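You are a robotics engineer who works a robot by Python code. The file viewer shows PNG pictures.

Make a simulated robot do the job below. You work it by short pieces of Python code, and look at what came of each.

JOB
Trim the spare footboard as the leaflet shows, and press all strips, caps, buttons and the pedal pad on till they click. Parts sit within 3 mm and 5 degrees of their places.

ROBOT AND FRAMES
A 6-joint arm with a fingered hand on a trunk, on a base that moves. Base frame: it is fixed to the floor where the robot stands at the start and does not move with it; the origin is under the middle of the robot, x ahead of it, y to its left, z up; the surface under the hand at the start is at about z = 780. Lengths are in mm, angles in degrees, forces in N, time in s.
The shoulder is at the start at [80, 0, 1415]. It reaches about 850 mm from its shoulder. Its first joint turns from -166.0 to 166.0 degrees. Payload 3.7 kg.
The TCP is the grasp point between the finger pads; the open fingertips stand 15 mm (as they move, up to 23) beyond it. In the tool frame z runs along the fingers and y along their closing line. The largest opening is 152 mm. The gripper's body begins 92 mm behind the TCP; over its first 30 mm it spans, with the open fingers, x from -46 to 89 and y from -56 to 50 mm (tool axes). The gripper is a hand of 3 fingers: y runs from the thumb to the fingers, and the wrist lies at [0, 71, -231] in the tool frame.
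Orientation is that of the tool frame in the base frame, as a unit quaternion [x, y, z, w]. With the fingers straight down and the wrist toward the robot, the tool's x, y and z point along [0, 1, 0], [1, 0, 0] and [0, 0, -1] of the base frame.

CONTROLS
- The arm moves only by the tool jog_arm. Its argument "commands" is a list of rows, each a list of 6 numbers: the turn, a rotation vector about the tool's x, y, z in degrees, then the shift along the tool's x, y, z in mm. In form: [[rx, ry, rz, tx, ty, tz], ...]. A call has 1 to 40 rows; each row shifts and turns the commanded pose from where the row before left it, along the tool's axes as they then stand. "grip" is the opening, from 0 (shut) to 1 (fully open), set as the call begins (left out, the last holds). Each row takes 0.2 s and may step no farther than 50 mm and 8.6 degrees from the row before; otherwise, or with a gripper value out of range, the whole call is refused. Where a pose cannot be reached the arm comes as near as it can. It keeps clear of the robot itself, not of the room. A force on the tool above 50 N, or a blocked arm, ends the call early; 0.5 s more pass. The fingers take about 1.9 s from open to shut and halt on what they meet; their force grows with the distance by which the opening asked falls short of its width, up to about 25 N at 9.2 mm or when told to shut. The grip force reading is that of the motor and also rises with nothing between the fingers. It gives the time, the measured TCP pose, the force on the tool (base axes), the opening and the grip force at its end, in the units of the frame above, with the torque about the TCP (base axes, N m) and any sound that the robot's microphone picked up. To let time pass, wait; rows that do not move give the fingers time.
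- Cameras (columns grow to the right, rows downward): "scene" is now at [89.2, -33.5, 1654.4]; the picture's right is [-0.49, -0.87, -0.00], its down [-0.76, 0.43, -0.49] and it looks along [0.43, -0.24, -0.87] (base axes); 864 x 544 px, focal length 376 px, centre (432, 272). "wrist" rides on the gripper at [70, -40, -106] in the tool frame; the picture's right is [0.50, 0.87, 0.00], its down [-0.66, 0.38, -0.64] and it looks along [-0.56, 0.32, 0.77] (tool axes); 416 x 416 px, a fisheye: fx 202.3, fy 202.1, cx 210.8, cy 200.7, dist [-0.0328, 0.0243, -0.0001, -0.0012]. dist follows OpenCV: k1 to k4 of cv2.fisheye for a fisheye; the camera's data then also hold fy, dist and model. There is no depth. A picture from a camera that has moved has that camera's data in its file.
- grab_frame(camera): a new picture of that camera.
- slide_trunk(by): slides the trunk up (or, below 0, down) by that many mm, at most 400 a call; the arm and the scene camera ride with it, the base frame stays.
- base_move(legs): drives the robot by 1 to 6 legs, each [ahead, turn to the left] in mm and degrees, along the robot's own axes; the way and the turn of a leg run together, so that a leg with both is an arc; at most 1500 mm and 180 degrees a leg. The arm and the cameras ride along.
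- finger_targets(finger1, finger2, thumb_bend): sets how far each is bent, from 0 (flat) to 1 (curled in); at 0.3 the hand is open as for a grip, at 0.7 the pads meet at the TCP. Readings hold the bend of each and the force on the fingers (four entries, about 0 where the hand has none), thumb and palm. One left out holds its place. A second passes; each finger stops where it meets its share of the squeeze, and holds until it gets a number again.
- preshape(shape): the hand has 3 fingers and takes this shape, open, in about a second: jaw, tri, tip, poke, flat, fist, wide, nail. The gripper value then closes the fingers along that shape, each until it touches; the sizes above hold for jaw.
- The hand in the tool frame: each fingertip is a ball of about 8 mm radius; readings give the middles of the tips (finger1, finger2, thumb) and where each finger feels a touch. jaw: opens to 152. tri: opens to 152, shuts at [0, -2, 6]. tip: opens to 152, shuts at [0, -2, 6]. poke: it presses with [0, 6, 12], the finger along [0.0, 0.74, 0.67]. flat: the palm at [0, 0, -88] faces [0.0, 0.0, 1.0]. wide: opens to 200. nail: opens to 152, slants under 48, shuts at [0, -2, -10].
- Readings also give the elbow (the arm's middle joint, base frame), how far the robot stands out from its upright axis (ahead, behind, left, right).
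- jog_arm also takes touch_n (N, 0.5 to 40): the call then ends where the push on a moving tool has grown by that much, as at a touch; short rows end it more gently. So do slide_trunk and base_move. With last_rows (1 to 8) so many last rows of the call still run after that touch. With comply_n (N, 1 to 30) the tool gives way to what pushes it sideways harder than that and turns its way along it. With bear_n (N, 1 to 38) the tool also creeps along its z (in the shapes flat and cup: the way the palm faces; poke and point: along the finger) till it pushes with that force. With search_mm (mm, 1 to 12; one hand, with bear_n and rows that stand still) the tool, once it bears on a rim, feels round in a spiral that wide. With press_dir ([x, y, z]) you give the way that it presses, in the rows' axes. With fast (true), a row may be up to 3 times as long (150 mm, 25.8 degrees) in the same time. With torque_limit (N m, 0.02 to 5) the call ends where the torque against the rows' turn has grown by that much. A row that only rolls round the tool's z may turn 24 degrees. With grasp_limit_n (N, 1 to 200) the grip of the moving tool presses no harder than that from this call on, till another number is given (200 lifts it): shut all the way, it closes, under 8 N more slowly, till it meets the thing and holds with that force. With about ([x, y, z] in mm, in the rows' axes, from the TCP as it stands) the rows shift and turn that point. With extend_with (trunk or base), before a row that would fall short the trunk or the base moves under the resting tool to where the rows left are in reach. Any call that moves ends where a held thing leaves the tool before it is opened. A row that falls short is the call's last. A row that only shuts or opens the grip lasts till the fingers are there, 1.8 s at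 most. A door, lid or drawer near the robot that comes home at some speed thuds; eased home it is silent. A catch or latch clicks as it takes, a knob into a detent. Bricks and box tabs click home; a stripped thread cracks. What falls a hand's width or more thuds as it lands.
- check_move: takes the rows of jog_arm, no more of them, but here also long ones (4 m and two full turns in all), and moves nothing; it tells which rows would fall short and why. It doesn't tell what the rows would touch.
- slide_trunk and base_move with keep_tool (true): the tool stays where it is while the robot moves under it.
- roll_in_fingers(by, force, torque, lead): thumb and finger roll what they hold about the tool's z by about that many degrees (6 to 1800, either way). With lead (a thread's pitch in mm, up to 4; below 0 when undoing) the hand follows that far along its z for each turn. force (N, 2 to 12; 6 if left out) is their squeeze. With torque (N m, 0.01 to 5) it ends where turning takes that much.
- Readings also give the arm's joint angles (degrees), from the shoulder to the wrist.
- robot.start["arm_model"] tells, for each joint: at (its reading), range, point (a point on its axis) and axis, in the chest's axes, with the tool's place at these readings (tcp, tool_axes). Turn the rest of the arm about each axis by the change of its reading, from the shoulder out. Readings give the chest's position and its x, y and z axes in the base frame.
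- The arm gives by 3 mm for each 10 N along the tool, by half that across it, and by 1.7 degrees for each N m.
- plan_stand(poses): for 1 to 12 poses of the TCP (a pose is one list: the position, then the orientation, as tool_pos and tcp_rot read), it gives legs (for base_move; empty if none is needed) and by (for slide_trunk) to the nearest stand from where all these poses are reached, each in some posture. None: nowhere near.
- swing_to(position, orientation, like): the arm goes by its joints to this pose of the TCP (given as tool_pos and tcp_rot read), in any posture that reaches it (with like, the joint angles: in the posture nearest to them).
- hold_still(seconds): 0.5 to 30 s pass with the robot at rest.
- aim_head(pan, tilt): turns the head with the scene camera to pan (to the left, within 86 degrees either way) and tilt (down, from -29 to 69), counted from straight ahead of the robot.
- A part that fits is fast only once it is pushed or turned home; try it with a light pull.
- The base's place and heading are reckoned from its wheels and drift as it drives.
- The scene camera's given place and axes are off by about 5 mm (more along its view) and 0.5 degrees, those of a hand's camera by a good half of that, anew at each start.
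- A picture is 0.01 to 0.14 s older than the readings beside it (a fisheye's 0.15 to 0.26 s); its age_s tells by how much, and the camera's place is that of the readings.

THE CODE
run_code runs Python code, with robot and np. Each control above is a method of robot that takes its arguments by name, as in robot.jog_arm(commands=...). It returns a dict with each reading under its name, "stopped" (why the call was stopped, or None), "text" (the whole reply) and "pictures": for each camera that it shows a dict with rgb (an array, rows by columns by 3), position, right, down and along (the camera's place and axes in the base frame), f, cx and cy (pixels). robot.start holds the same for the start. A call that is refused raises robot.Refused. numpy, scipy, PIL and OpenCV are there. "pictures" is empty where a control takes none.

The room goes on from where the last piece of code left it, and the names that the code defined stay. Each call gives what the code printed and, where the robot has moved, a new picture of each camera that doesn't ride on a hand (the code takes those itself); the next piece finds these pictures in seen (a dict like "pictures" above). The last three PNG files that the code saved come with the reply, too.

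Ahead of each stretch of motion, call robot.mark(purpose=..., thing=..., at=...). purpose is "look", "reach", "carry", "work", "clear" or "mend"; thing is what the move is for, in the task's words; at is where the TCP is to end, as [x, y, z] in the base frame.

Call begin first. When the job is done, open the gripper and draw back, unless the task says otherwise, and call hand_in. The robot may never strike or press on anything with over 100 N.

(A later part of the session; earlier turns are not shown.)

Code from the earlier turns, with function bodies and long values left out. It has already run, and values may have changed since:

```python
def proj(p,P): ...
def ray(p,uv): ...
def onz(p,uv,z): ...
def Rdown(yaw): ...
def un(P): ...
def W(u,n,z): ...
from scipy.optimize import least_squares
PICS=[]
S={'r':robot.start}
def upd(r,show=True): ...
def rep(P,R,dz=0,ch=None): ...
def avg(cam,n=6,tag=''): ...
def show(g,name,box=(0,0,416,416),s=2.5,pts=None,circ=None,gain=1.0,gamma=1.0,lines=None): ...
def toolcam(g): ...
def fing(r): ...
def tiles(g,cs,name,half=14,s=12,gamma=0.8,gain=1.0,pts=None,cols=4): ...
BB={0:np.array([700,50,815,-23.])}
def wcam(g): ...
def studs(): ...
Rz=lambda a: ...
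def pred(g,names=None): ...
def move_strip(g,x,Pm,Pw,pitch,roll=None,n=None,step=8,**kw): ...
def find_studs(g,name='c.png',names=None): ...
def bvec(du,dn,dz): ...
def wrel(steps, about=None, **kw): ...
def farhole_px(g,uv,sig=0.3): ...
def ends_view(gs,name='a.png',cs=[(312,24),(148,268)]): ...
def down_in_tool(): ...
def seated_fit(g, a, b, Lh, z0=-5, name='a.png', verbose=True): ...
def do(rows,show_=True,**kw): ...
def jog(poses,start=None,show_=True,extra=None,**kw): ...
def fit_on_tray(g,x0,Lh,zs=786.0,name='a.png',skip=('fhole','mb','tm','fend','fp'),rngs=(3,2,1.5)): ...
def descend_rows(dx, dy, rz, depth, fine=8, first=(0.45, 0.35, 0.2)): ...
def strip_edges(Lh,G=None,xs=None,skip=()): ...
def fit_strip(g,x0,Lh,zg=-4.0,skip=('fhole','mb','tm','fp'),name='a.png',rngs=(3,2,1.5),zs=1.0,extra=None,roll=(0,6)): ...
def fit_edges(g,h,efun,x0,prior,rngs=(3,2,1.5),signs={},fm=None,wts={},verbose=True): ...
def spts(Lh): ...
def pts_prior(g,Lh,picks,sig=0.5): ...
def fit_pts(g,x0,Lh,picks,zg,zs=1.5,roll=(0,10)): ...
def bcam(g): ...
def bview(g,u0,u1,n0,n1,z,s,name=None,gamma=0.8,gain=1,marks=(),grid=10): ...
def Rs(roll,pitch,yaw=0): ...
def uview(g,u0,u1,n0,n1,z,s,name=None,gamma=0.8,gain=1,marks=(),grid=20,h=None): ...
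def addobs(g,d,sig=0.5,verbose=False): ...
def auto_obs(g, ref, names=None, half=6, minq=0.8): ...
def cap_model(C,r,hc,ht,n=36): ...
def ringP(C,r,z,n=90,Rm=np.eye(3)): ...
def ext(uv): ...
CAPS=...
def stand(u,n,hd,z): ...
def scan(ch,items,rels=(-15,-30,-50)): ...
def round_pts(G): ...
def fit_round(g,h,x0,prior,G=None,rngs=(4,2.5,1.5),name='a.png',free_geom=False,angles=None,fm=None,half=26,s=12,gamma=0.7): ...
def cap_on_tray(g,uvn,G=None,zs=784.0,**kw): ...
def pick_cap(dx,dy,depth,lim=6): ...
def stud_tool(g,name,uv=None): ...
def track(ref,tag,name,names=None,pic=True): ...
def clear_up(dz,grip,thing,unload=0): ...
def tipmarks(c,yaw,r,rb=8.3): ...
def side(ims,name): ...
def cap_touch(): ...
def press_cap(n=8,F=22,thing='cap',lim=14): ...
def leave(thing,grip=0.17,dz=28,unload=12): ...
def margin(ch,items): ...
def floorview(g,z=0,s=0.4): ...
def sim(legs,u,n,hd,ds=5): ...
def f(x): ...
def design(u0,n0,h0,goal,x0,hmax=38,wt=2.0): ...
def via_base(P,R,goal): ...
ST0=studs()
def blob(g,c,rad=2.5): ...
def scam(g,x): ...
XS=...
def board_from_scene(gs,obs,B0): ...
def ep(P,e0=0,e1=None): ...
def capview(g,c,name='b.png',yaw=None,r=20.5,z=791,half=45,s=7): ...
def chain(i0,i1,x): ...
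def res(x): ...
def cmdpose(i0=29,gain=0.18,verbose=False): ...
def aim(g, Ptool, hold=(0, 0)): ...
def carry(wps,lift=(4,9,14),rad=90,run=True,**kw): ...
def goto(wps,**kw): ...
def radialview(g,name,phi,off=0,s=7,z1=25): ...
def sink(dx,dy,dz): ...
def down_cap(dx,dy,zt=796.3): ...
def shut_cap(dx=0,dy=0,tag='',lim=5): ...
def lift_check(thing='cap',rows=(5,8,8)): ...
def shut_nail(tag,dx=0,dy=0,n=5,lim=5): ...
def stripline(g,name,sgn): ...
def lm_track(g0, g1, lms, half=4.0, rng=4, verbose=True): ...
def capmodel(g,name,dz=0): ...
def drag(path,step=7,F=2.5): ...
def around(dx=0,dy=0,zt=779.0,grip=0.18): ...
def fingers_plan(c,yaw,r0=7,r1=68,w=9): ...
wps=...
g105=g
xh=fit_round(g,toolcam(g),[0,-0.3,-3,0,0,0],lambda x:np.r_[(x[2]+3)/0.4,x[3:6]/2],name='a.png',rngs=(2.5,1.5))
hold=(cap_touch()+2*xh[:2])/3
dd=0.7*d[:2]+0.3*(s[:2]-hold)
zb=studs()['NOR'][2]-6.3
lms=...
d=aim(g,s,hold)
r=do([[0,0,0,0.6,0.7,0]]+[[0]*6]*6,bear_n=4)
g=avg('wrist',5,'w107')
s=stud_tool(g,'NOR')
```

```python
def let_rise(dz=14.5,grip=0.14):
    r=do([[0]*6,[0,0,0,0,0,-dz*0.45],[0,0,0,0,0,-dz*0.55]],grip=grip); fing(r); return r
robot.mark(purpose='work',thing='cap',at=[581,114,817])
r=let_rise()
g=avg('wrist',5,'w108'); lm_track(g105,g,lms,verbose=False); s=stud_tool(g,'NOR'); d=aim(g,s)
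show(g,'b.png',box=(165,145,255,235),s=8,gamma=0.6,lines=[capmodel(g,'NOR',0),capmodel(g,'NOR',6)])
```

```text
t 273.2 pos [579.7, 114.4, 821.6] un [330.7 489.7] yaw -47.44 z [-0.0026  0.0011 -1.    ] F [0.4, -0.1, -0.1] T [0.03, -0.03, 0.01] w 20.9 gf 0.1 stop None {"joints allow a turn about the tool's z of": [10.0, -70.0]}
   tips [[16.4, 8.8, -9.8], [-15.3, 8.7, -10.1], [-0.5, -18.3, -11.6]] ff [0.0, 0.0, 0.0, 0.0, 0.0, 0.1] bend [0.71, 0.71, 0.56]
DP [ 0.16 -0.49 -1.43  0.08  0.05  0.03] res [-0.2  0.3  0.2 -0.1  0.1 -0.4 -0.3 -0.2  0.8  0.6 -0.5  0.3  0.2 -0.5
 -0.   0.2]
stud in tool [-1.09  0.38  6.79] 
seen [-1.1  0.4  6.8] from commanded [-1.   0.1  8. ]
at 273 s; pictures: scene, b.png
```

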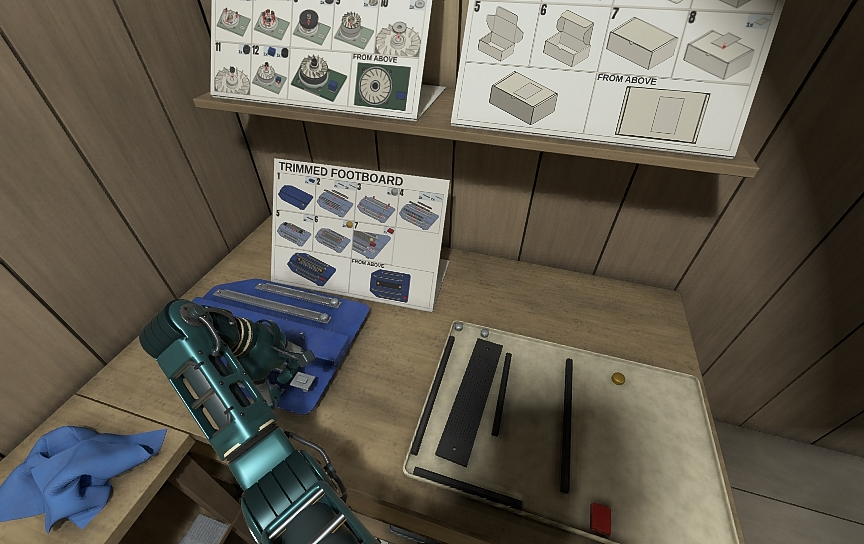

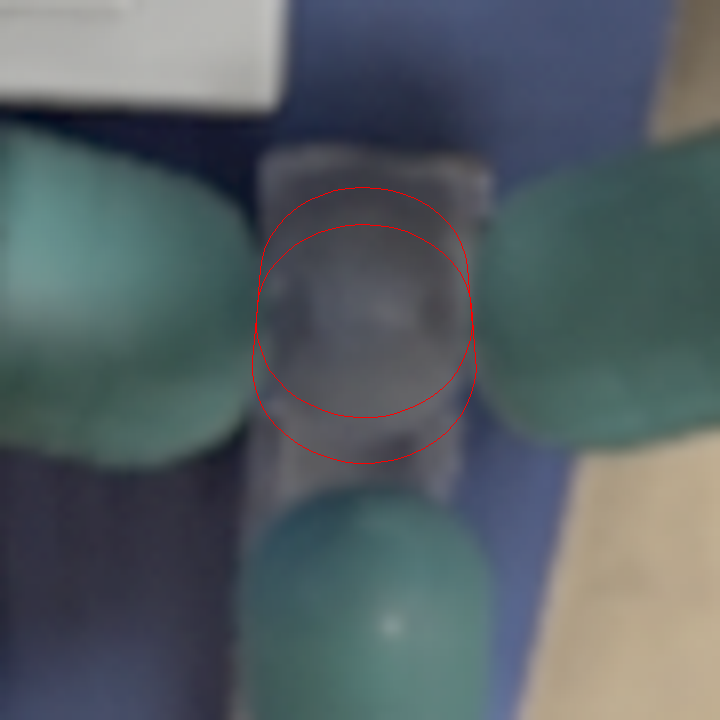

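```python
def press_top(dx=0,dy=0,F=22,n=10):
    r=do([[0,0,0,dx,dy,0]]+[[0]*6]*(n-1),bear_n=F,grip=0,grasp_limit_n=12); fing(r); return r
r=press_top(-0.8,0.1)
g=avg('wrist',5,'w109'); lm_track(g105,g,lms,verbose=False); s=stud_tool(g,'NOR')
show(g,'b.png',box=(150,130,300,280),s=5,gamma=0.6,lines=[capmodel(g,'NOR',0)])
```

```text
t 276.1 pos [580.8, 114.8, 816.0] un [331.5 490.5] yaw -47.33 z [ 0.0079  0.0074 -0.9999] F [-2.4, -0.8, 22.1] T [0.04, 0.04, 0.04] w 0.1 gf 11.5 stop None {'mean force': [-2.29, -1.29, 19.16], 'touch': [[3.1, 2.7, -6.8], [-3.8, 1.8, -7.2], None], "joints allow a turn about the tool's z of": [10.0, -70.0], 'heard': 'snap'}
   tips [[6.0, 4.4, -11.0], [-6.3, 3.2, -10.9], [0.1, -7.0, -11.4]] ff [24.1, 23.4, 0.0, 0.0, 0.0, 0.0] bend [0.76, 0.76, 0.9]
DP [ 0.21  0.35 -0.11  0.03  0.1   0.04] res [-0.6  0.3 -0.1 -0.1  0.  -0.1  0.3 -0.1  0.4  0.6 -0.1 -0.4  0.   0. ]
stud in tool [0.43 0.34 2.23]
at 276 s; pictures: scene, b.png
```

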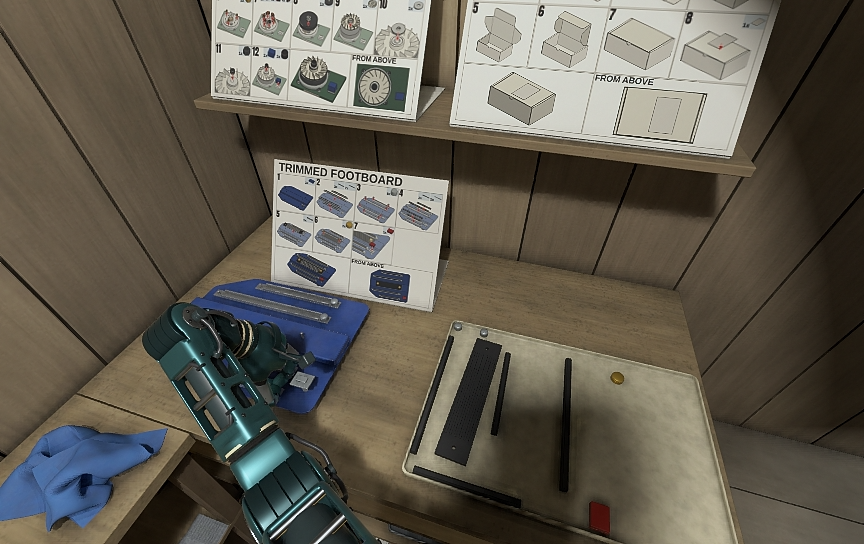

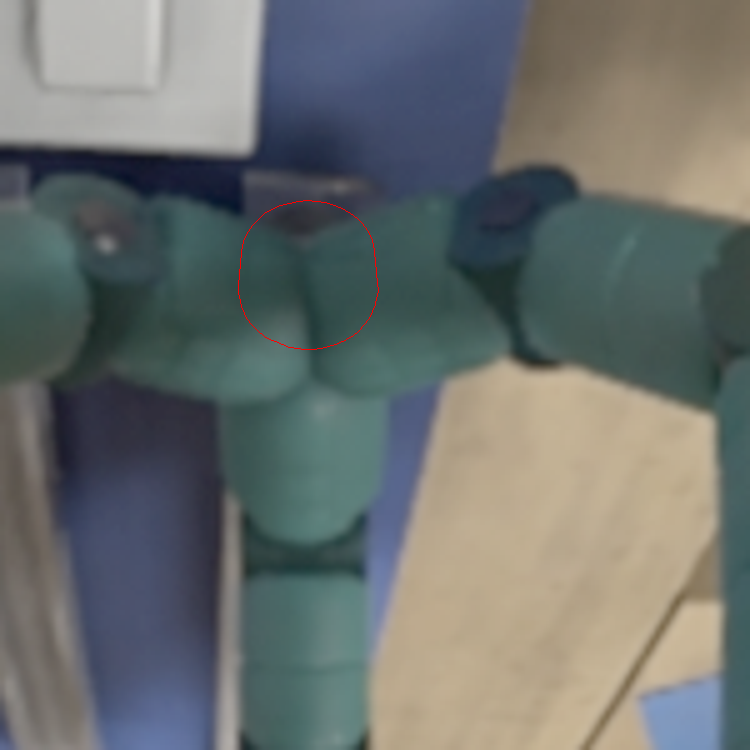

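```python
r=clear_up(34,0.068,'cap',unload=14)
s0={k:un(v) for k,v in ST0.items()}
itemsR={'c4':(-15,758,(779,826),(-85,)),'c5':(45,759,(779,826),(-85,)),'FOL':(*s0['FOL'],(800,835),(4.6,-54)),'FIL':(*s0['FIL'],(800,835),(-20,)),
 'R1':(51,600,(795,830),(-113,)),'R2':(-195,616,(795,830),(-113,)),'r1':(-75,631,(795,830),(-113,)),'r2':(-44,445,(795,830),(-23,-203)),
 'NI':(467,545,(800,850),(-23,)),'FI':(467,681,(800,850),(-23,)),'NO':(427,497,(800,850),(-23,)),'FO':(427,730,(800,850),(-23,)),
 'b1':(-291,725,(779,810),(-70,)),'b2':(-402,453,(779,810),(-90,)),'pad':(-251,461,(779,810),(-113,)),'brk':(278,519,(825,870),(-23,)),'CL':(557,613,(815,855),(-5,)),'CR':(336,613,(815,855),(-23,))}
for u in (110,135):
  for hd in (10,25,38):
    for z in (1215,1177):
        w=margin(stand(u,122,hd,z),itemsR); print(u,hd,z,' '.join('%s:%d'%(a,b) for a,b,c in w))
```

```text
t 277.1 pos [582.3, 115.0, 851.8] un [332.3 491.8] yaw -47.33 z [-0.0026  0.0011 -1.    ] F [0.3, 0.4, -0.5] T [0.0, 0.0, -0.01] w 9.8 gf 0.0 stop None {"joints allow a turn about the tool's z of": [0.0, -70.0]}
110 10 1215 c4:29 c5:28 FOL:-72 FIL:-189 R1:-77 R2:21 r1:9 r2:7 NI:16 FI:29 NO:9 FO:22 b1:-112 b2:-66 pad:22 brk:4 CL:22 CR:15
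110 10 1177 c4:26 c5:22 FOL:-35 FIL:-152 R1:-167 R2:16 r1:5 r2:-30 NI:10 FI:27 NO:3 FO:23 b1:-69 b2:-76 pad:16 brk:-66 CL:20 CR:11
110 25 1215 c4:24 c5:27 FOL:-48 FIL:-154 R1:-38 R2:24 r1:12 r2:7 NI:16 FI:27 NO:9 FO:23 b1:-170 b2:-64 pad:24 brk:4 CL:20 CR:13
110 25 1177 c4:29 c5:25 FOL:-12 FIL:-118 R1:-129 R2:19 r1:7 r2:-22 NI:10 FI:25 NO:3 FO:21 b1:-127 b2:-75 pad:18 brk:-64 CL:18 CR:10
110 38 1215 c4:16 c5:21 FOL:-44 FIL:-139 R1:-1 R2:27 r1:14 r2:7 NI:16 FI:25 NO:9 FO:21 b1:-228 b2:-55 pad:25 brk:5 CL:18 CR:11
110 38 1177 c4:24 c5:28 FOL:-5 FIL:-103 R1:-93 R2:22 r1:9 r2:-8 NI:10 FI:23 NO:3 FO:19 b1:-184 b2:-66 pad:20 brk:-55 CL:16 CR:9
135 10 1215 c4:27 c5:29 FOL:-20 FIL:-126 R1:-38 R2:24 r1:12 r2:6 NI:15 FI:26 NO:8 FO:22 b1:-166 b2:-76 pad:23 brk:3 CL:19 CR:12
135 10 1177 c4:28 c5:24 FOL:2 FIL:-90 R1:-129 R2:19 r1:7 r2:-29 NI:9 FI:24 NO:2 FO:20 b1:-122 b2:-86 pad:18 brk:-74 CL:17 CR:10
135 25 1215 c4:21 c5:26 FOL:0 FIL:-93 R1:0 R2:27 r1:14 r2:7 NI:14 FI:24 NO:8 FO:20 b1:-226 b2:-71 pad:24 brk:4 CL:17 CR:10
135 25 1177 c4:28 c5:26 FOL:-8 FIL:-57 R1:-90 R2:22 r1:9 r2:-18 NI:9 FI:22 NO:1 FO:18 b1:-182 b2:-83 pad:21 brk:-71 CL:15 CR:8
135 38 1215 c4:11 c5:19 FOL:-23 FIL:-79 R1:2 R2:30 r1:17 r2:7 NI:15 FI:22 NO:8 FO:18 b1:-286 b2:-63 pad:24 brk:3 CL:15 CR:8
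135 38 1177 c4:21 c5:27 FOL:-34 FIL:-43 R1:-52 R2:25 r1:12 r2:-2 NI:9 FI:20 NO:2 FO:16 b1:-241 b2:-70 pad:22 brk:-61 CL:13 CR:6
at 277 s; pictures: scene
```

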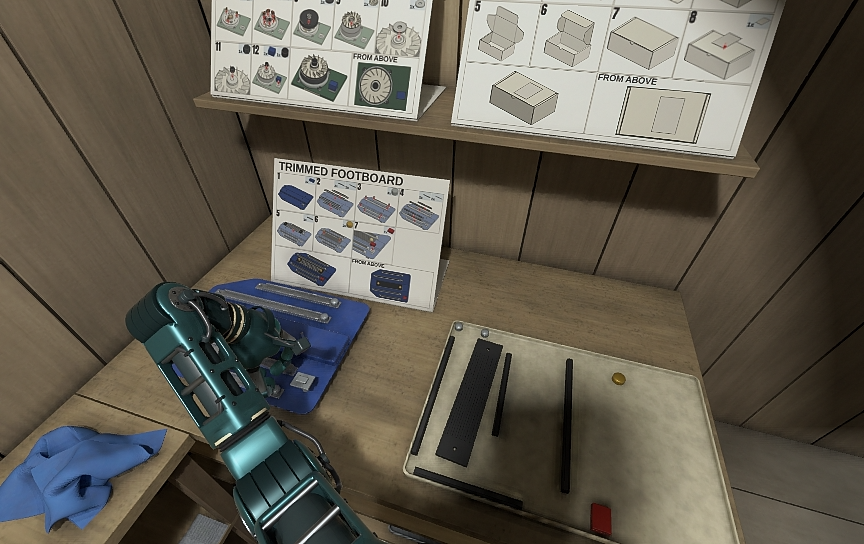

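```python
for u,n,hd in ((135,124,40),(130,122,35),(125,120,40)):
  for z in (1150,1120,1090):
    ch=stand(u,n,hd,z); print(u,n,hd,z)
    for nm,y in (('FIL',-20),('FIL',-10),('FOL',-2),('FOL',-54)):
        print('    ',nm,y,rep(W(*s0[nm],835),Rdown(y),ch=ch),rep(W(*s0[nm],800),Rdown(y),ch=ch))
    print('     c4',rep(W(-15,758,826),Rdown(-85),ch=ch),' c5',rep(W(45,759,826),Rdown(-85),ch=ch),'mid',rep(W(300,720,850),Rdown(-45),ch=ch))
```

```text
135 124 40 1150
     FIL -20 [-4, 70, 27, -27, -67, -135] e0.0 elb [418, 422] z1068 [-4, 73, 13, -30, -58, -129] e1.3 elb [420, 424] z1082
     FIL -10 [-3, 66, 36, -21, -68, -148] e0.0 elb [409, 421] z1045 [-3, 66, 29, -22, -61, -145] e0.0 elb [409, 421] z1043
     FOL -2 [7, 61, 48, -8, -70, -167] e0.0 elb [358, 447] z1014 [7, 59, 44, -9, -64, -167] e0.0 elb [356, 443] z1005
     FOL -54 [2, 76, 13, -38, -75, -106] e8.6 elb [393, 452] z1102 [2, 73, 13, -39, -71, -103] e12.5 elb [391, 449] z1082
     c4 [54, 56, 56, -29, -84, -136] e0.0 elb [110, 477] z989  c5 [48, 54, 61, -31, -89, -133] e0.0 elb [143, 477] z977 mid [23, 46, 84, -24, -97, -151] e0.0 elb [263, 442] z938
135 124 40 1120
     FIL -20 [-4, 71, 32, -26, -72, -137] e0.0 elb [418, 422] z1042 [-4, 70, 26, -28, -66, -134] e0.0 elb [418, 422] z1038
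     FIL -10 [-3, 68, 39, -20, -72, -149] e0.0 elb [411, 423] z1023 [-3, 66, 35, -21, -67, -147] e0.0 elb [409, 421] z1014
     FOL -2 [7, 63, 50, -8, -74, -168] e0.0 elb [360, 450] z995 [7, 61, 48, -9, -69, -167] e0.0 elb [357, 446] z982
     FOL -54 [2, 79, 13, -38, -77, -107] e6.4 elb [394, 453] z1089 [2, 76, 13, -38, -74, -105] e9.1 elb [393, 451] z1069
     c4 [54, 58, 58, -29, -87, -138] e0.0 elb [109, 483] z971  c5 [48, 56, 63, -31, -93, -135] e0.0 elb [142, 483] z958 mid [23, 49, 85, -24, -100, -153] e0.0 elb [266, 452] z922
135 124 40 1090
     FIL -20 [-4, 73, 34, -26, -76, -139] e0.0 elb [420, 424] z1023 [-4, 71, 31, -27, -72, -137] e0.0 elb [418, 422] z1011
     FIL -10 [-3, 70, 41, -20, -76, -151] e0.0 elb [413, 425] z1006 [-3, 68, 39, -20, -71, -149] e0.0 elb [410, 422] z991
     FOL -2 [7, 65, 51, -8, -78, -169] e0.0 elb [363, 455] z979 [7, 62, 50, -8, -73, -168] e0.0 elb [360, 450] z963
     FOL -54 [2, 82, 13, -37, -80, -109] e5.1 elb [395, 454] z1076 [2, 78, 13, -38, -77, -107] e6.7 elb [394, 453] z1056
     c4 [54, 61, 59, -28, -91, -140] e0.0 elb [107, 489] z954  c5 [48, 59, 64, -32, -96, -137] e0.0 elb [141, 490] z942 mid [23, 52, 86, -25, -104, -154] e0.0 elb [269, 462] z909
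130 122 35 1150
     FIL -20 [-10, 76, 13, -30, -61, -130] e1.1 elb [415, 425] z1102 [-10, 73, 13, -31, -57, -128] e5.1 elb [413, 423] z1082
     FIL -10 [-9, 69, 29, -22, -64, -145] e0.0 elb [406, 423] z1061 [-9, 73, 13, -25, -53, -140] e0.2 elb [409, 427] z1082
     FOL -2 [1, 62, 45, -9, -68, -166] e0.0 elb [353, 448] z1020 [1, 61, 41, -10, -63, -165] e0.0 elb [352, 445] z1013
     FOL -54 [-4, 76, 13, -38, -74, -105] e11.7 elb [387, 451] z1102 [-4, 73, 13, -39, -71, -102] e15.5 elb [384, 448] z1082
     c4 [48, 55, 58, -29, -85, -136] e0.0 elb [106, 478] z984  c5 [42, 53, 63, -32, -90, -133] e0.0 elb [138, 477] z973 mid [17, 46, 84, -25, -97, -150] e0.0 elb [258, 442] z938
130 122 35 1120
     FIL -20 [-10, 75, 22, -28, -68, -134] e0.0 elb [415, 424] z1066 [-10, 76, 13, -30, -61, -130] e1.6 elb [415, 425] z1069
     FIL -10 [-9, 70, 34, -21, -69, -147] e0.0 elb [407, 424] z1037 [-9, 69, 28, -22, -64, -145] e0.0 elb [406, 423] z1031
     FOL -2 [1, 64, 48, -9, -73, -167] e0.0 elb [356, 451] z1001 [1, 62, 45, -9, -68, -166] e0.0 elb [353, 448] z989
     FOL -54 [-4, 79, 13, -38, -77, -107] e9.4 elb [388, 452] z1089 [-4, 76, 13, -38, -74, -104] e12.1 elb [386, 450] z1069
     c4 [48, 57, 60, -29, -89, -138] e0.0 elb [104, 484] z965  c5 [42, 55, 65, -32, -94, -135] e0.0 elb [138, 484] z955 mid [17, 49, 85, -25, -100, -152] e0.0 elb [261, 453] z923
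130 122 35 1090
     FIL -20 [-10, 76, 26, -27, -73, -137] e0.0 elb [415, 425] z1043 [-10, 75, 21, -28, -67, -133] e0.0 elb [415, 424] z1037
     FIL -10 [-9, 72, 36, -20, -73, -149] e0.0 elb [408, 426] z1019 [-9, 70, 33, -21, -69, -147] e0.0 elb [406, 424] z1006
     FOL -2 [1, 66, 49, -9, -76, -168] e0.0 elb [358, 455] z985 [1, 64, 47, -9, -72, -167] e0.0 elb [355, 451] z969
     FOL -54 [-4, 82, 13, -38, -80, -108] e8.2 elb [389, 453] z1075 [-4, 78, 13, -38, -77, -106] e9.7 elb [388, 452] z1056
     c4 [48, 60, 62, -29, -92, -140] e0.0 elb [103, 490] z949  c5 [42, 58, 66, -32, -97, -137] e0.0 elb [137, 491] z939 mid [17, 52, 86, -25, -104, -154] e0.0 elb [265, 463] z909
125 120 40 1150
     FIL -20 [-5, 76, 13, -29, -60, -130] e3.8 elb [414, 421] z1102 [-5, 73, 13, -31, -57, -128] e7.8 elb [411, 418] z1082
     FIL -10 [-4, 73, 22, -22, -60, -144] e0.0 elb [407, 422] z1081 [-4, 73, 13, -24, -52, -140] e3.0 elb [407, 422] z1082
     FOL -2 [6, 64, 42, -9, -66, -166] e0.0 elb [354, 446] z1029 [6, 63, 37, -10, -60, -165] e0.0 elb [353, 444] z1023
     FOL -54 [2, 76, 13, -38, -74, -105] e14.6 elb [385, 446] z1102 [2, 73, 13, -39, -70, -102] e18.5 elb [383, 444] z1082
     c4 [53, 57, 55, -29, -84, -135] e0.0 elb [106, 476] z991  c5 [47, 54, 60, -32, -89, -132] e0.0 elb [138, 475] z980 mid [22, 47, 82, -24, -96, -150] e0.0 elb [258, 440] z943
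125 120 40 1120
     FIL -20 [-5, 79, 13, -29, -63, -132] e1.5 elb [415, 422] z1089 [-5, 76, 13, -30, -60, -130] e4.3 elb [413, 420] z1069
     FIL -10 [-4, 73, 28, -21, -67, -147] e0.0 elb [407, 422] z1051 [-4, 73, 19, -23, -59, -143] e0.0 elb [408, 422] z1054
     FOL -2 [6, 65, 44, -9, -71, -167] e0.0 elb [356, 449] z1009 [6, 63, 41, -9, -66, -166] e0.0 elb [354, 446] z998
     FOL -54 [2, 79, 13, -38, -76, -107] e12.4 elb [386, 448] z1088 [2, 76, 13, -38, -73, -104] e15.1 elb [385, 446] z1069
     c4 [53, 59, 57, -29, -88, -137] e0.0 elb [104, 481] z973  c5 [47, 57, 62, -32, -93, -134] e0.0 elb [138, 481] z961 mid [22, 50, 83, -25, -99, -152] e0.0 elb [261, 450] z927
125 120 40 1090
     FIL -20 [-5, 82, 13, -28, -66, -133] e0.3 elb [416, 423] z1076 [-5, 78, 13, -29, -63, -132] e1.9 elb [415, 422] z1056
     FIL -10 [-4, 74, 31, -20, -71, -148] e0.0 elb [409, 423] z1031 [-4, 72, 28, -21, -66, -146] e0.0 elb [407, 422] z1020
     FOL -2 [6, 68, 46, -9, -74, -168] e0.0 elb [358, 452] z993 [6, 65, 44, -9, -70, -167] e0.0 elb [356, 448] z977
     FOL -54 [2, 82, 13, -38, -79, -108] e11.1 elb [387, 448] z1075 [2, 78, 13, -38, -76, -106] e12.7 elb [386, 447] z1056
     c4 [53, 61, 59, -29, -91, -139] e0.0 elb [103, 487] z956  c5 [47, 59, 63, -32, -96, -136] e0.0 elb [137, 488] z945 mid [22, 53, 84, -25, -103, -153] e0.0 elb [264, 460] z913
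at 277 s; pictures: none, as the robot has not moved
```

```python
byt={x['tag']:x for x in PICS}
side([show(byt['w105'],None,box=(300,20,416,260),s=4,gamma=0.7),show(byt['w56'],None,box=(300,20,416,260),s=4,gamma=0.7),show(byt['w47'],None,box=(300,20,416,260),s=4,gamma=0.7)],'a.png')
gs=avg('scene',6,'s9'); show(gs,'b.png',box=(0,380,480,544),s=3.5,gamma=0.6)
show(byt['s5'],'c.png',box=(150,380,630,544),s=3.5,gamma=0.6)
```

```text
at 277 s; pictures: a.png, b.png, c.png
```

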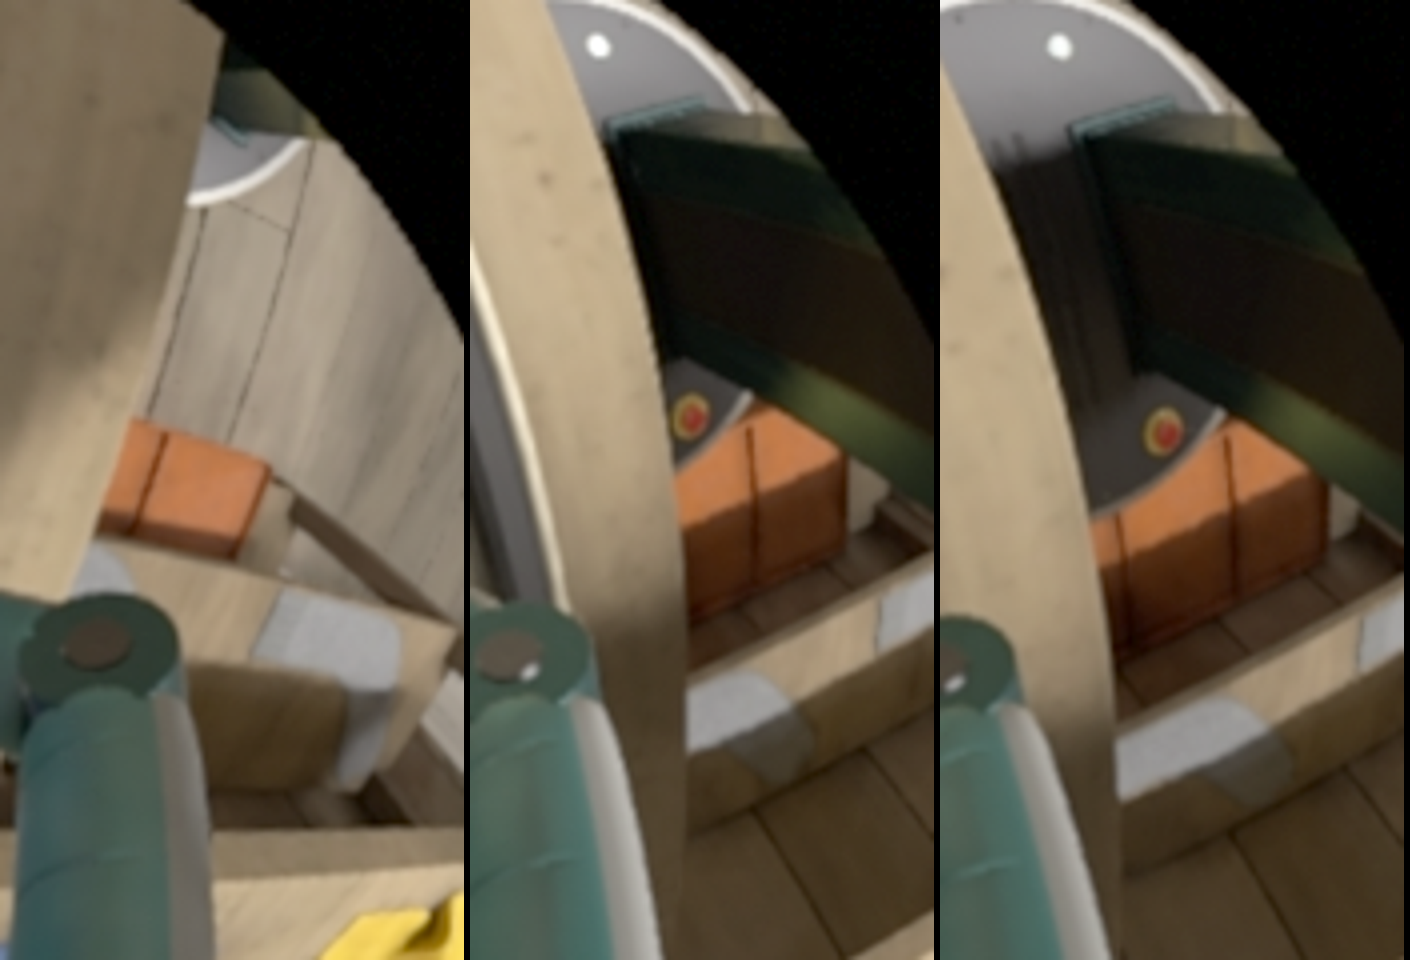

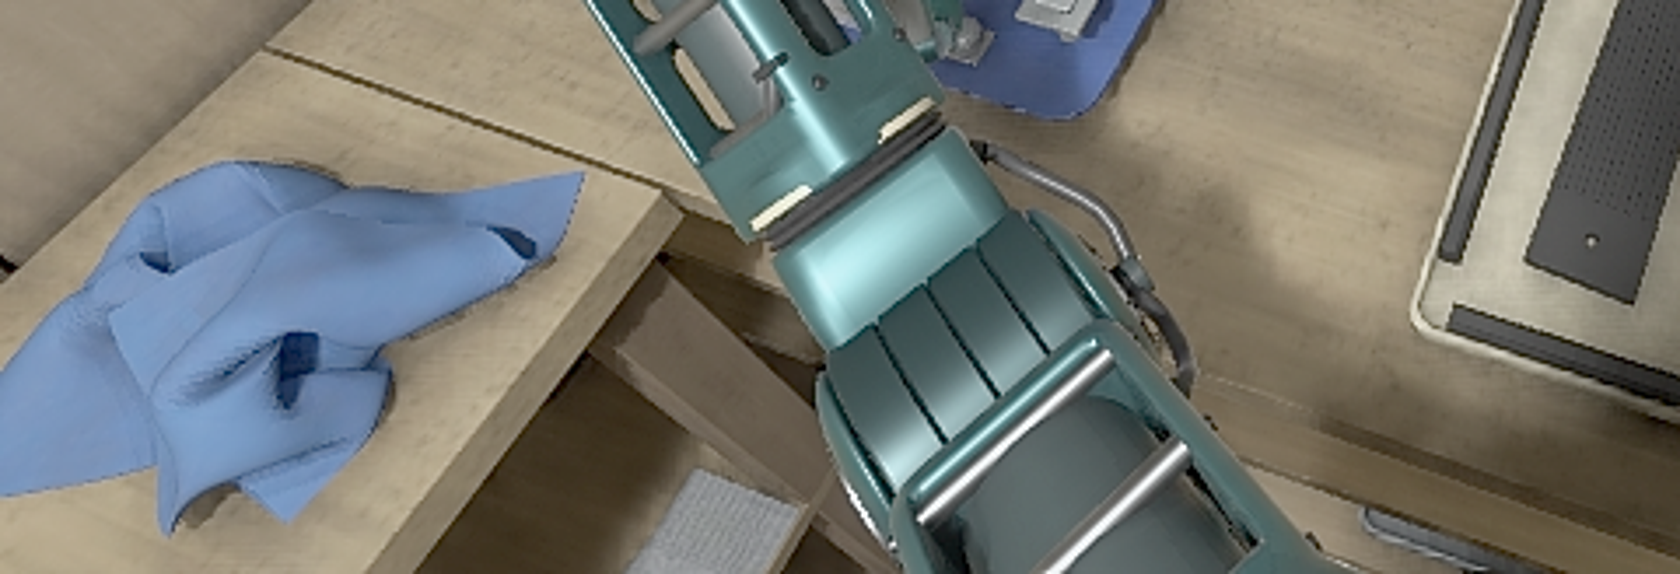

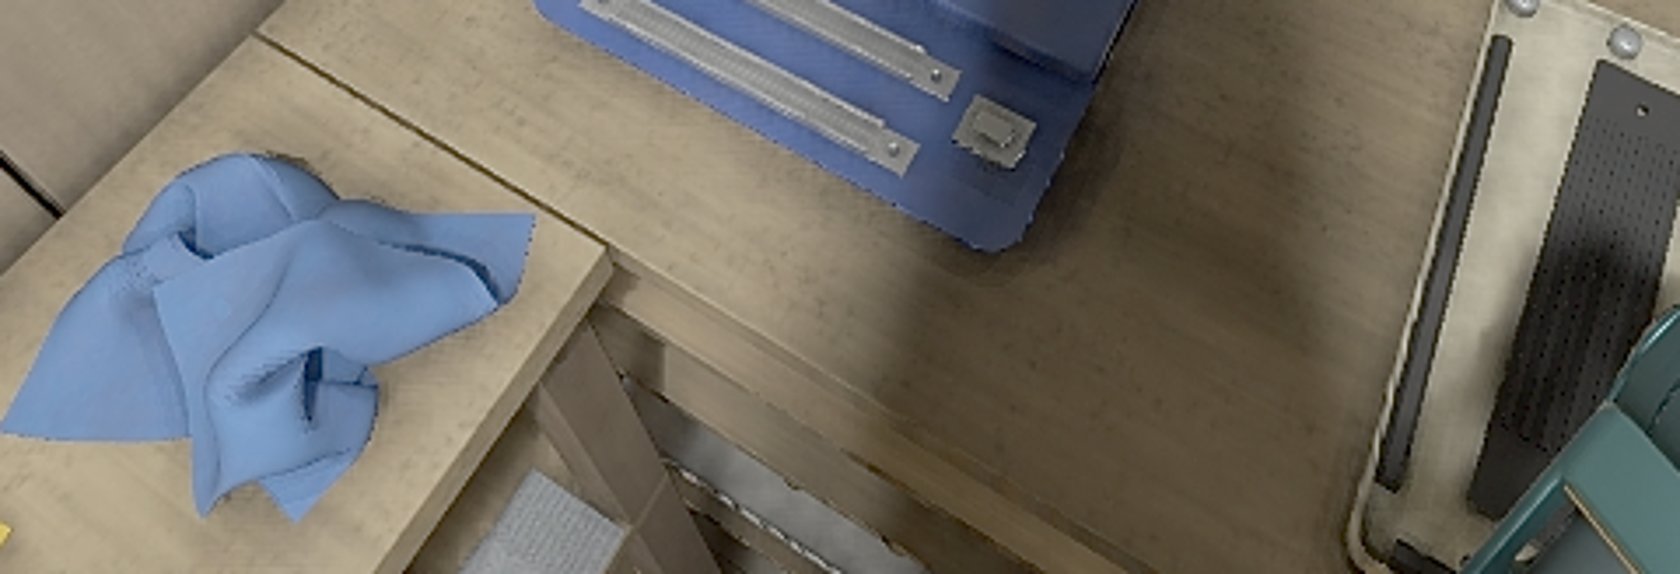

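```python
def to0(P): return ep(P,1,0)
h=wcam(byt['w105'])
for z in (0,100,150,200):
    print(z,[un(to0(onz(h,uv,z))).round().tolist() for uv in [(333,125),(341.8,128),(367.5,136.5),(373,141)]])
h47=wcam(byt['w47'])
for z in (0,100,150,200): print(z,[un(onz(h47,uv,z)).round().tolist() for uv in [(372,128.7),(373.5,162),(397,155)]])
h8=scam(byt['s9'],XS); h5=scam(byt['s5'],XS)
def tri2(uv5,uv9):
    a=h5['position']; da=ray(h5,uv5); b=to0(h8['position']); db=Rz(BB[0][3]-BB[1][3])@ray(h8,uv9)
    t=np.linalg.lstsq(np.stack([da,-db],1),b-a,rcond=None)[0]; P=(a+t[0]*da+b+t[1]*db)/2; return un(P).round(),P[2].round(),np.linalg.norm(a+t[0]*da-b-t[1]*db).round(1)
f5=lambda x,y:(150+x/3.5-.5,380+y/3.5-.5); f9=lambda x,y:(x/3.5-.5,380+y/3.5-.5)
print('side top corner',tri2(f5(607,246),f9(665,190)))
print('leg top',tri2(f5(585,322),f9(660,262)))
print('shelf corner',tri2(f5(632,531),f9(807,505)))
print('cloth corner',tri2(f5(535,468),f9(697,470)))
```

```text
0 [[451.0, -174.0], [453.0, -240.0], [453.0, -463.0], [469.0, -527.0]]
100 [[429.0, -101.0], [431.0, -160.0], [432.0, -359.0], [446.0, -417.0]]
150 [[419.0, -65.0], [420.0, -121.0], [421.0, -307.0], [434.0, -362.0]]
200 [[408.0, -29.0], [410.0, -81.0], [410.0, -256.0], [423.0, -306.0]]
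0 [[507.0, -237.0], [754.0, -233.0], [796.0, -466.0]]
100 [[434.0, -161.0], [654.0, -157.0], [691.0, -365.0]]
150 [[398.0, -123.0], [604.0, -120.0], [639.0, -314.0]]
200 [[362.0, -85.0], [554.0, -82.0], [587.0, -264.0]]
Traceback (most recent call last):
  File "code185", line 8, in <module>
    h8=scam(byt['s9'],XS); h5=scam(byt['s5'],XS)
            ~~~^^^^^^
KeyError: 's9'
at 277 s; pictures: none, as the robot has not moved
```

```python
byt={x['tag']:x for x in PICS}
h8=scam(byt['s9'],XS); h5=scam(byt['s5'],XS)
def tri2(uv5,uv9):
    a=h5['position']; da=ray(h5,uv5); b=to0(h8['position']); db=Rz(BB[0][3]-BB[1][3])@ray(h8,uv9)
    t=np.linalg.lstsq(np.stack([da,-db],1),b-a,rcond=None)[0]; P=(a+t[0]*da+b+t[1]*db)/2; return un(P).round(),P[2].round(),np.linalg.norm(a+t[0]*da-b-t[1]*db).round(1)
f5=lambda x,y:(150+x/3.5-.5,380+y/3.5-.5); f9=lambda x,y:(x/3.5-.5,380+y/3.5-.5)
print('side top corner',tri2(f5(607,246),f9(665,190)))
print('leg top',tri2(f5(585,322),f9(660,262)))
print('shelf corner',tri2(f5(632,531),f9(807,505)))
print('cloth corner',tri2(f5(535,468),f9(697,470)))
b=S['r']['robot x, y, heading']; Pb=to0(np.r_[b[:2],0]); u0,n0=un(Pb); h0=b[2]+22.87+BB[0][3]-BB[1][3]; print('true base',u0,n0,h0)
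for x0 in ([-60,20,0,45,200,-20],[-100,-10,0,70,220,-20]):
    legsR,TR=design(u0,n0,h0,[130,120,40],x0,hmax=58,wt=3)
```

```text
side top corner (array([444., 393.]), np.float64(778.0), np.float64(0.1))
leg top (array([443., 367.]), np.float64(746.0), np.float64(5.5))
shelf corner (array([454., 332.]), np.float64(441.0), np.float64(1.4))
cloth corner (array([539., 329.]), np.float64(438.0), np.float64(1.1))
true base -69.81654266211385 118.59301916314578 -11.228980592514137
[[-179.3, 8.1], [56.8, 61.5], [201.9, -18.2]] [-70. -59. -11.] [130. 120.  58.] [130.  120.   40.2]
[[-179.3, 8.1], [56.8, 61.5], [201.9, -18.2]] [-70. -59. -11.] [130. 120.  58.] [130.  120.   40.2]
at 277 s; pictures: none, as the robot has not moved
```

```python
hov=W(40,645,866); Rh=Rdown(-72)
legsR=[[-175.0,5.0],[0.0,62.0],[0,0]]
def f(x):
    T=sim([[x[0],x[1]],[0,x[2]],[x[3],x[4]]],u0,n0,h0); return np.r_[(T[-1]-[130,120,40])*10,x[0]/8,x[3]/8,x[1]/1.5,x[2]/3,x[4]/3,3*max(0,T[:,2].max()-56)]
x=least_squares(f,[-170,0,62,260,-12],diff_step=1e-3).x; legsR=[[round(x[0],1),round(x[1],1)],[0.0,round(x[2],1)],[round(x[3],1),round(x[4],1)]]
TR=sim(legsR,u0,n0,h0); print(legsR,TR.min(0).round(),TR.max(0).round(),TR[-1].round(1))
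h0v=to0(hov); cz=S['r']['chest position'][2]
for t in TR[::12].tolist()+[TR[-1].tolist()]: print(np.round(t),rep(h0v,Rh,ch=stand(*t,cz)))
```

```text
[[np.float64(-153.9), np.float64(-0.1)], [0.0, np.float64(67.3)], [np.float64(228.8), np.float64(-15.9)]] [-70. -32. -11.] [130. 120.  56.] [129.8 120.2  40.1]
[-70. 119. -11.] [-34, 38, 99, -42, -115, -134] e0.5 elb [8, 414] z929
[-58.  58. -11.] [-30, 46, 83, -38, -107, -131] e0.0 elb [14, 388] z961
[-46.  -2. -11.] [-27, 55, 62, -36, -96, -126] e0.0 elb [20, 363] z1009
[-40. -32.   1.] [-12, 60, 50, -35, -89, -124] e0.0 elb [31, 352] z1037
[-40. -32.  25.] [16, 61, 49, -33, -87, -127] e0.0 elb [45, 348] z1039
[-40. -32.  50.] [43, 66, 37, -33, -80, -125] e0.0 elb [57, 342] z1070
[-3. -6. 53.] [50, 58, 55, -31, -87, -134] e0.0 elb [75, 349] z1024
[45. 33. 49.] [50, 49, 74, -28, -94, -142] e0.0 elb [95, 366] z979
[89. 75. 44.] [51, 43, 89, -26, -99, -149] e0.0 elb [113, 386] z948
[130. 120.  40.] [52, 37, 101, -23, -103, -156] e0.0 elb [130, 407] z924
[130. 120.  40.] [52, 37, 101, -23, -103, -156] e0.0 elb [130, 407] z924
at 277 s; pictures: none, as the robot has not moved
```

```python
hov=W(45,655,860); Rh=Rdown(-70)
robot.mark(purpose='reach',thing='cap',at=[float(v) for v in W(-10,757,793).round(0)])
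r=goto([(W(255,555,854),Rdown(-48)),(hov,Rh)],rad=60)
legsR=[[float(a),float(b)] for a,b in legsR]
r=upd(robot.base_move(legs=legsR,keep_tool=True)); b=r['robot x, y, heading']; print(b,un(np.r_[b[:2],0]),b[2]+22.87)
```

```text
max err 0.0 J6min -114 J7 -133..-118 J4min 82 elbow zmin 928 (n 391)
[[317, 503, 852], [291, 524, 853], [259, 548, 854], [225, 568, 855], [190, 586, 856], [154, 603, 857], [118, 620, 858], [83, 637, 859], [58, 649, 860], [45, 655, 860]]
t 279.5 pos [620.6, -212.9, 860.4] un [ 45.  654.6] yaw -69.96 z [-0.0032 -0.0046 -1.    ] F [-1.0, 0.5, 0.2] T [-0.03, -0.02, 0.04] w 10.2 gf 0.1 stop None {"joints allow a turn about the tool's z of": [0.0, -50.0]}
   tips [[12.3, 7.5, -9.8], [-12.4, 6.9, -10.0], [-0.1, -13.0, -10.3]] ff [0.0, 0.0, 0.0, 0.0, 0.0, 0.0] bend [0.73, 0.73, 0.6]
t 297.6 pos [626.9, -208.9, 862.6] un [ 51.2 658.8] yaw -69.96 z [-0.0016 -0.0023 -1.    ] F [0.1, 0.3, 0.0] T [-0.01, -0.01, -0.03] w 10.2 gf 0.2 stop None {}
[162.2, 74.8, 17.2] [131.95756089 120.37891063] 40.07
at 298 s; pictures: scene
```

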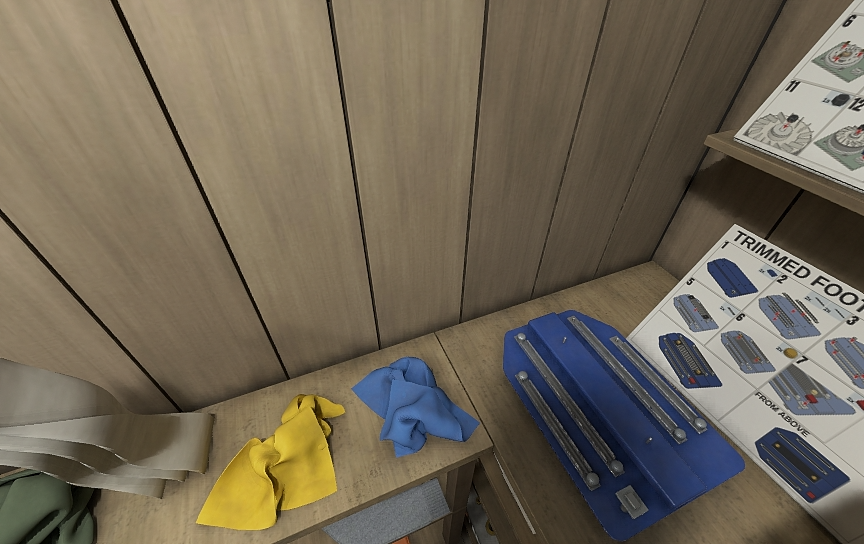

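```python
gs=avg('scene',8,'s10'); EP=2; BB[2]=BB[1].copy(); ST=studs(); hs=scam(gs,XS)
pr={k:proj(hs,v+([0,0,2] if k in('NOL','NIL','FOR','FIR','NIR','NOR') else 0)) for k,v in ST.items()}; print({k:v.round(1).tolist() for k,v in pr.items()})
tiles(gs,list(pr.values()),'c.png',half=11,s=12,cols=5,pts=list(pr.values()))
g=avg('wrist',6,'w110'); show(g,'b.png',gamma=0.7,pts=list(pred(g).values()))
```

```text
{'FOL': [616.6, 337.6], 'FOR': [699.3, 421.9], 'FIL': [573.3, 317.3], 'FIR': [678.7, 432.4], 'CL': [564.3, 336.7], 'CR': [649.2, 437.4], 'NIL': [520.5, 335.7], 'NIR': [615.8, 464.9], 'NOL': [521.8, 374.4], 'NOR': [591.6, 477.5]}
at 298 s; pictures: c.png, b.png
```

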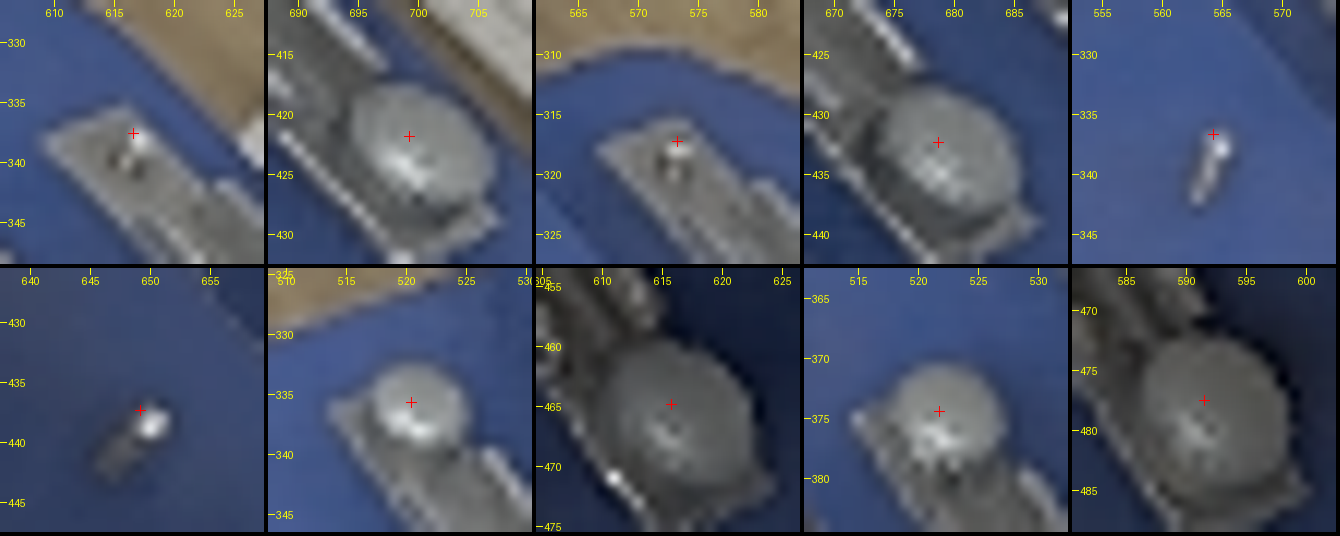

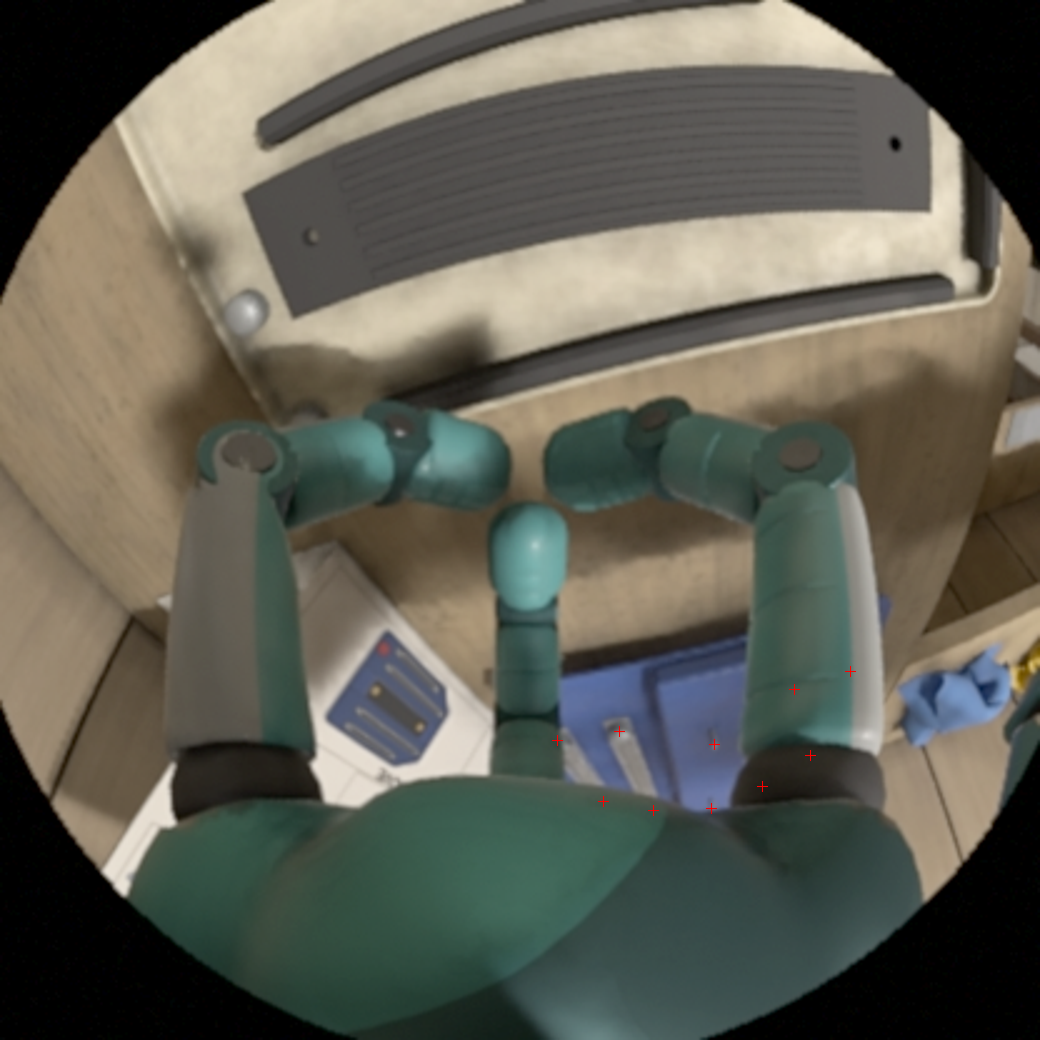

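```python
ob={k:blob(gs,pr[k]+[0.5,0.7],1.5)[0] for k in ('FOL','FIL','CL','CR')}; BB[2]=board_from_scene(gs,ob,BB[1]); ST=studs()
b=S['r']['robot x, y, heading']; print('true base',un(ep(np.r_[b[:2],0],2,0)),b[2]+22.87+BB[0][3]-BB[2][3], 'board yaw',BB[2][3])
for dz in (-50,-65,-80):
    print(dz)
    for nm,y in (('FIL',-20),('FIL',-14),('FOL',-2),('FOL',2)): print('   ',nm,y,rep(ST[nm]+[0,0,22],Rdown(y),dz=dz),rep(ST[nm]-[0,0,14],Rdown(y),dz=dz))
g110=g; uview(g,-130,80,690,790,786,6,'a.png',grid=10)
print({k:un(ep(W(*CAPS[k],784))).round(1) for k in ('c4','c5')})
```

```text
shift [-0.77 -1.97  0.17] rms 0.18
true base [135.41019745 124.6584448 ] 39.30136587449175 board yaw -22.2140101873895
-50
    FIL -20 [-6, 69, 34, -27, -74, -136] e0.0 elb [419, 416] z1040 [-6, 69, 28, -28, -67, -133] e0.0 elb [418, 415] z1035
    FIL -14 [-5, 67, 38, -23, -73, -144] e0.0 elb [414, 416] z1028 [-5, 66, 34, -24, -68, -141] e0.0 elb [412, 414] z1020
    FOL -2 [6, 61, 52, -9, -74, -167] e0.0 elb [361, 444] z994 [6, 59, 49, -9, -69, -166] e0.0 elb [358, 440] z981
    FOL 2 [6, 61, 53, -6, -74, -171] e0.0 elb [358, 445] z992 [6, 59, 50, -6, -69, -171] e0.0 elb [355, 441] z980
-65
    FIL -20 [-6, 70, 35, -27, -76, -138] e0.0 elb [419, 417] z1029 [-6, 69, 31, -28, -70, -135] e0.0 elb [418, 415] z1020
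    FIL -14 [-5, 68, 40, -23, -75, -144] e0.0 elb [415, 417] z1018 [-5, 66, 36, -24, -70, -142] e0.0 elb [413, 415] z1007
    FOL -2 [6, 62, 53, -9, -76, -167] e0.0 elb [362, 446] z985 [6, 60, 51, -9, -72, -166] e0.0 elb [359, 441] z971
    FOL 2 [6, 62, 54, -6, -76, -171] e0.0 elb [360, 447] z984 [6, 60, 51, -6, -71, -171] e0.0 elb [356, 442] z970
-80
    FIL -20 [-6, 71, 36, -27, -77, -138] e0.0 elb [420, 418] z1020 [-6, 69, 33, -27, -73, -136] e0.0 elb [418, 416] z1008
    FIL -14 [-5, 69, 40, -23, -77, -145] e0.0 elb [416, 418] z1010 [-5, 67, 38, -23, -72, -143] e0.0 elb [414, 416] z996
    FOL -2 [6, 64, 54, -9, -78, -168] e0.0 elb [364, 449] z977 [6, 61, 52, -9, -74, -167] e0.0 elb [360, 443] z961
    FOL 2 [6, 63, 54, -6, -78, -172] e0.0 elb [361, 450] z976 [6, 61, 52, -6, -73, -171] e0.0 elb [358, 444] z960
{'c4': array([ -9.9, 755.7]), 'c5': array([ 50.1, 755.9])}
at 298 s; pictures: a.png
```

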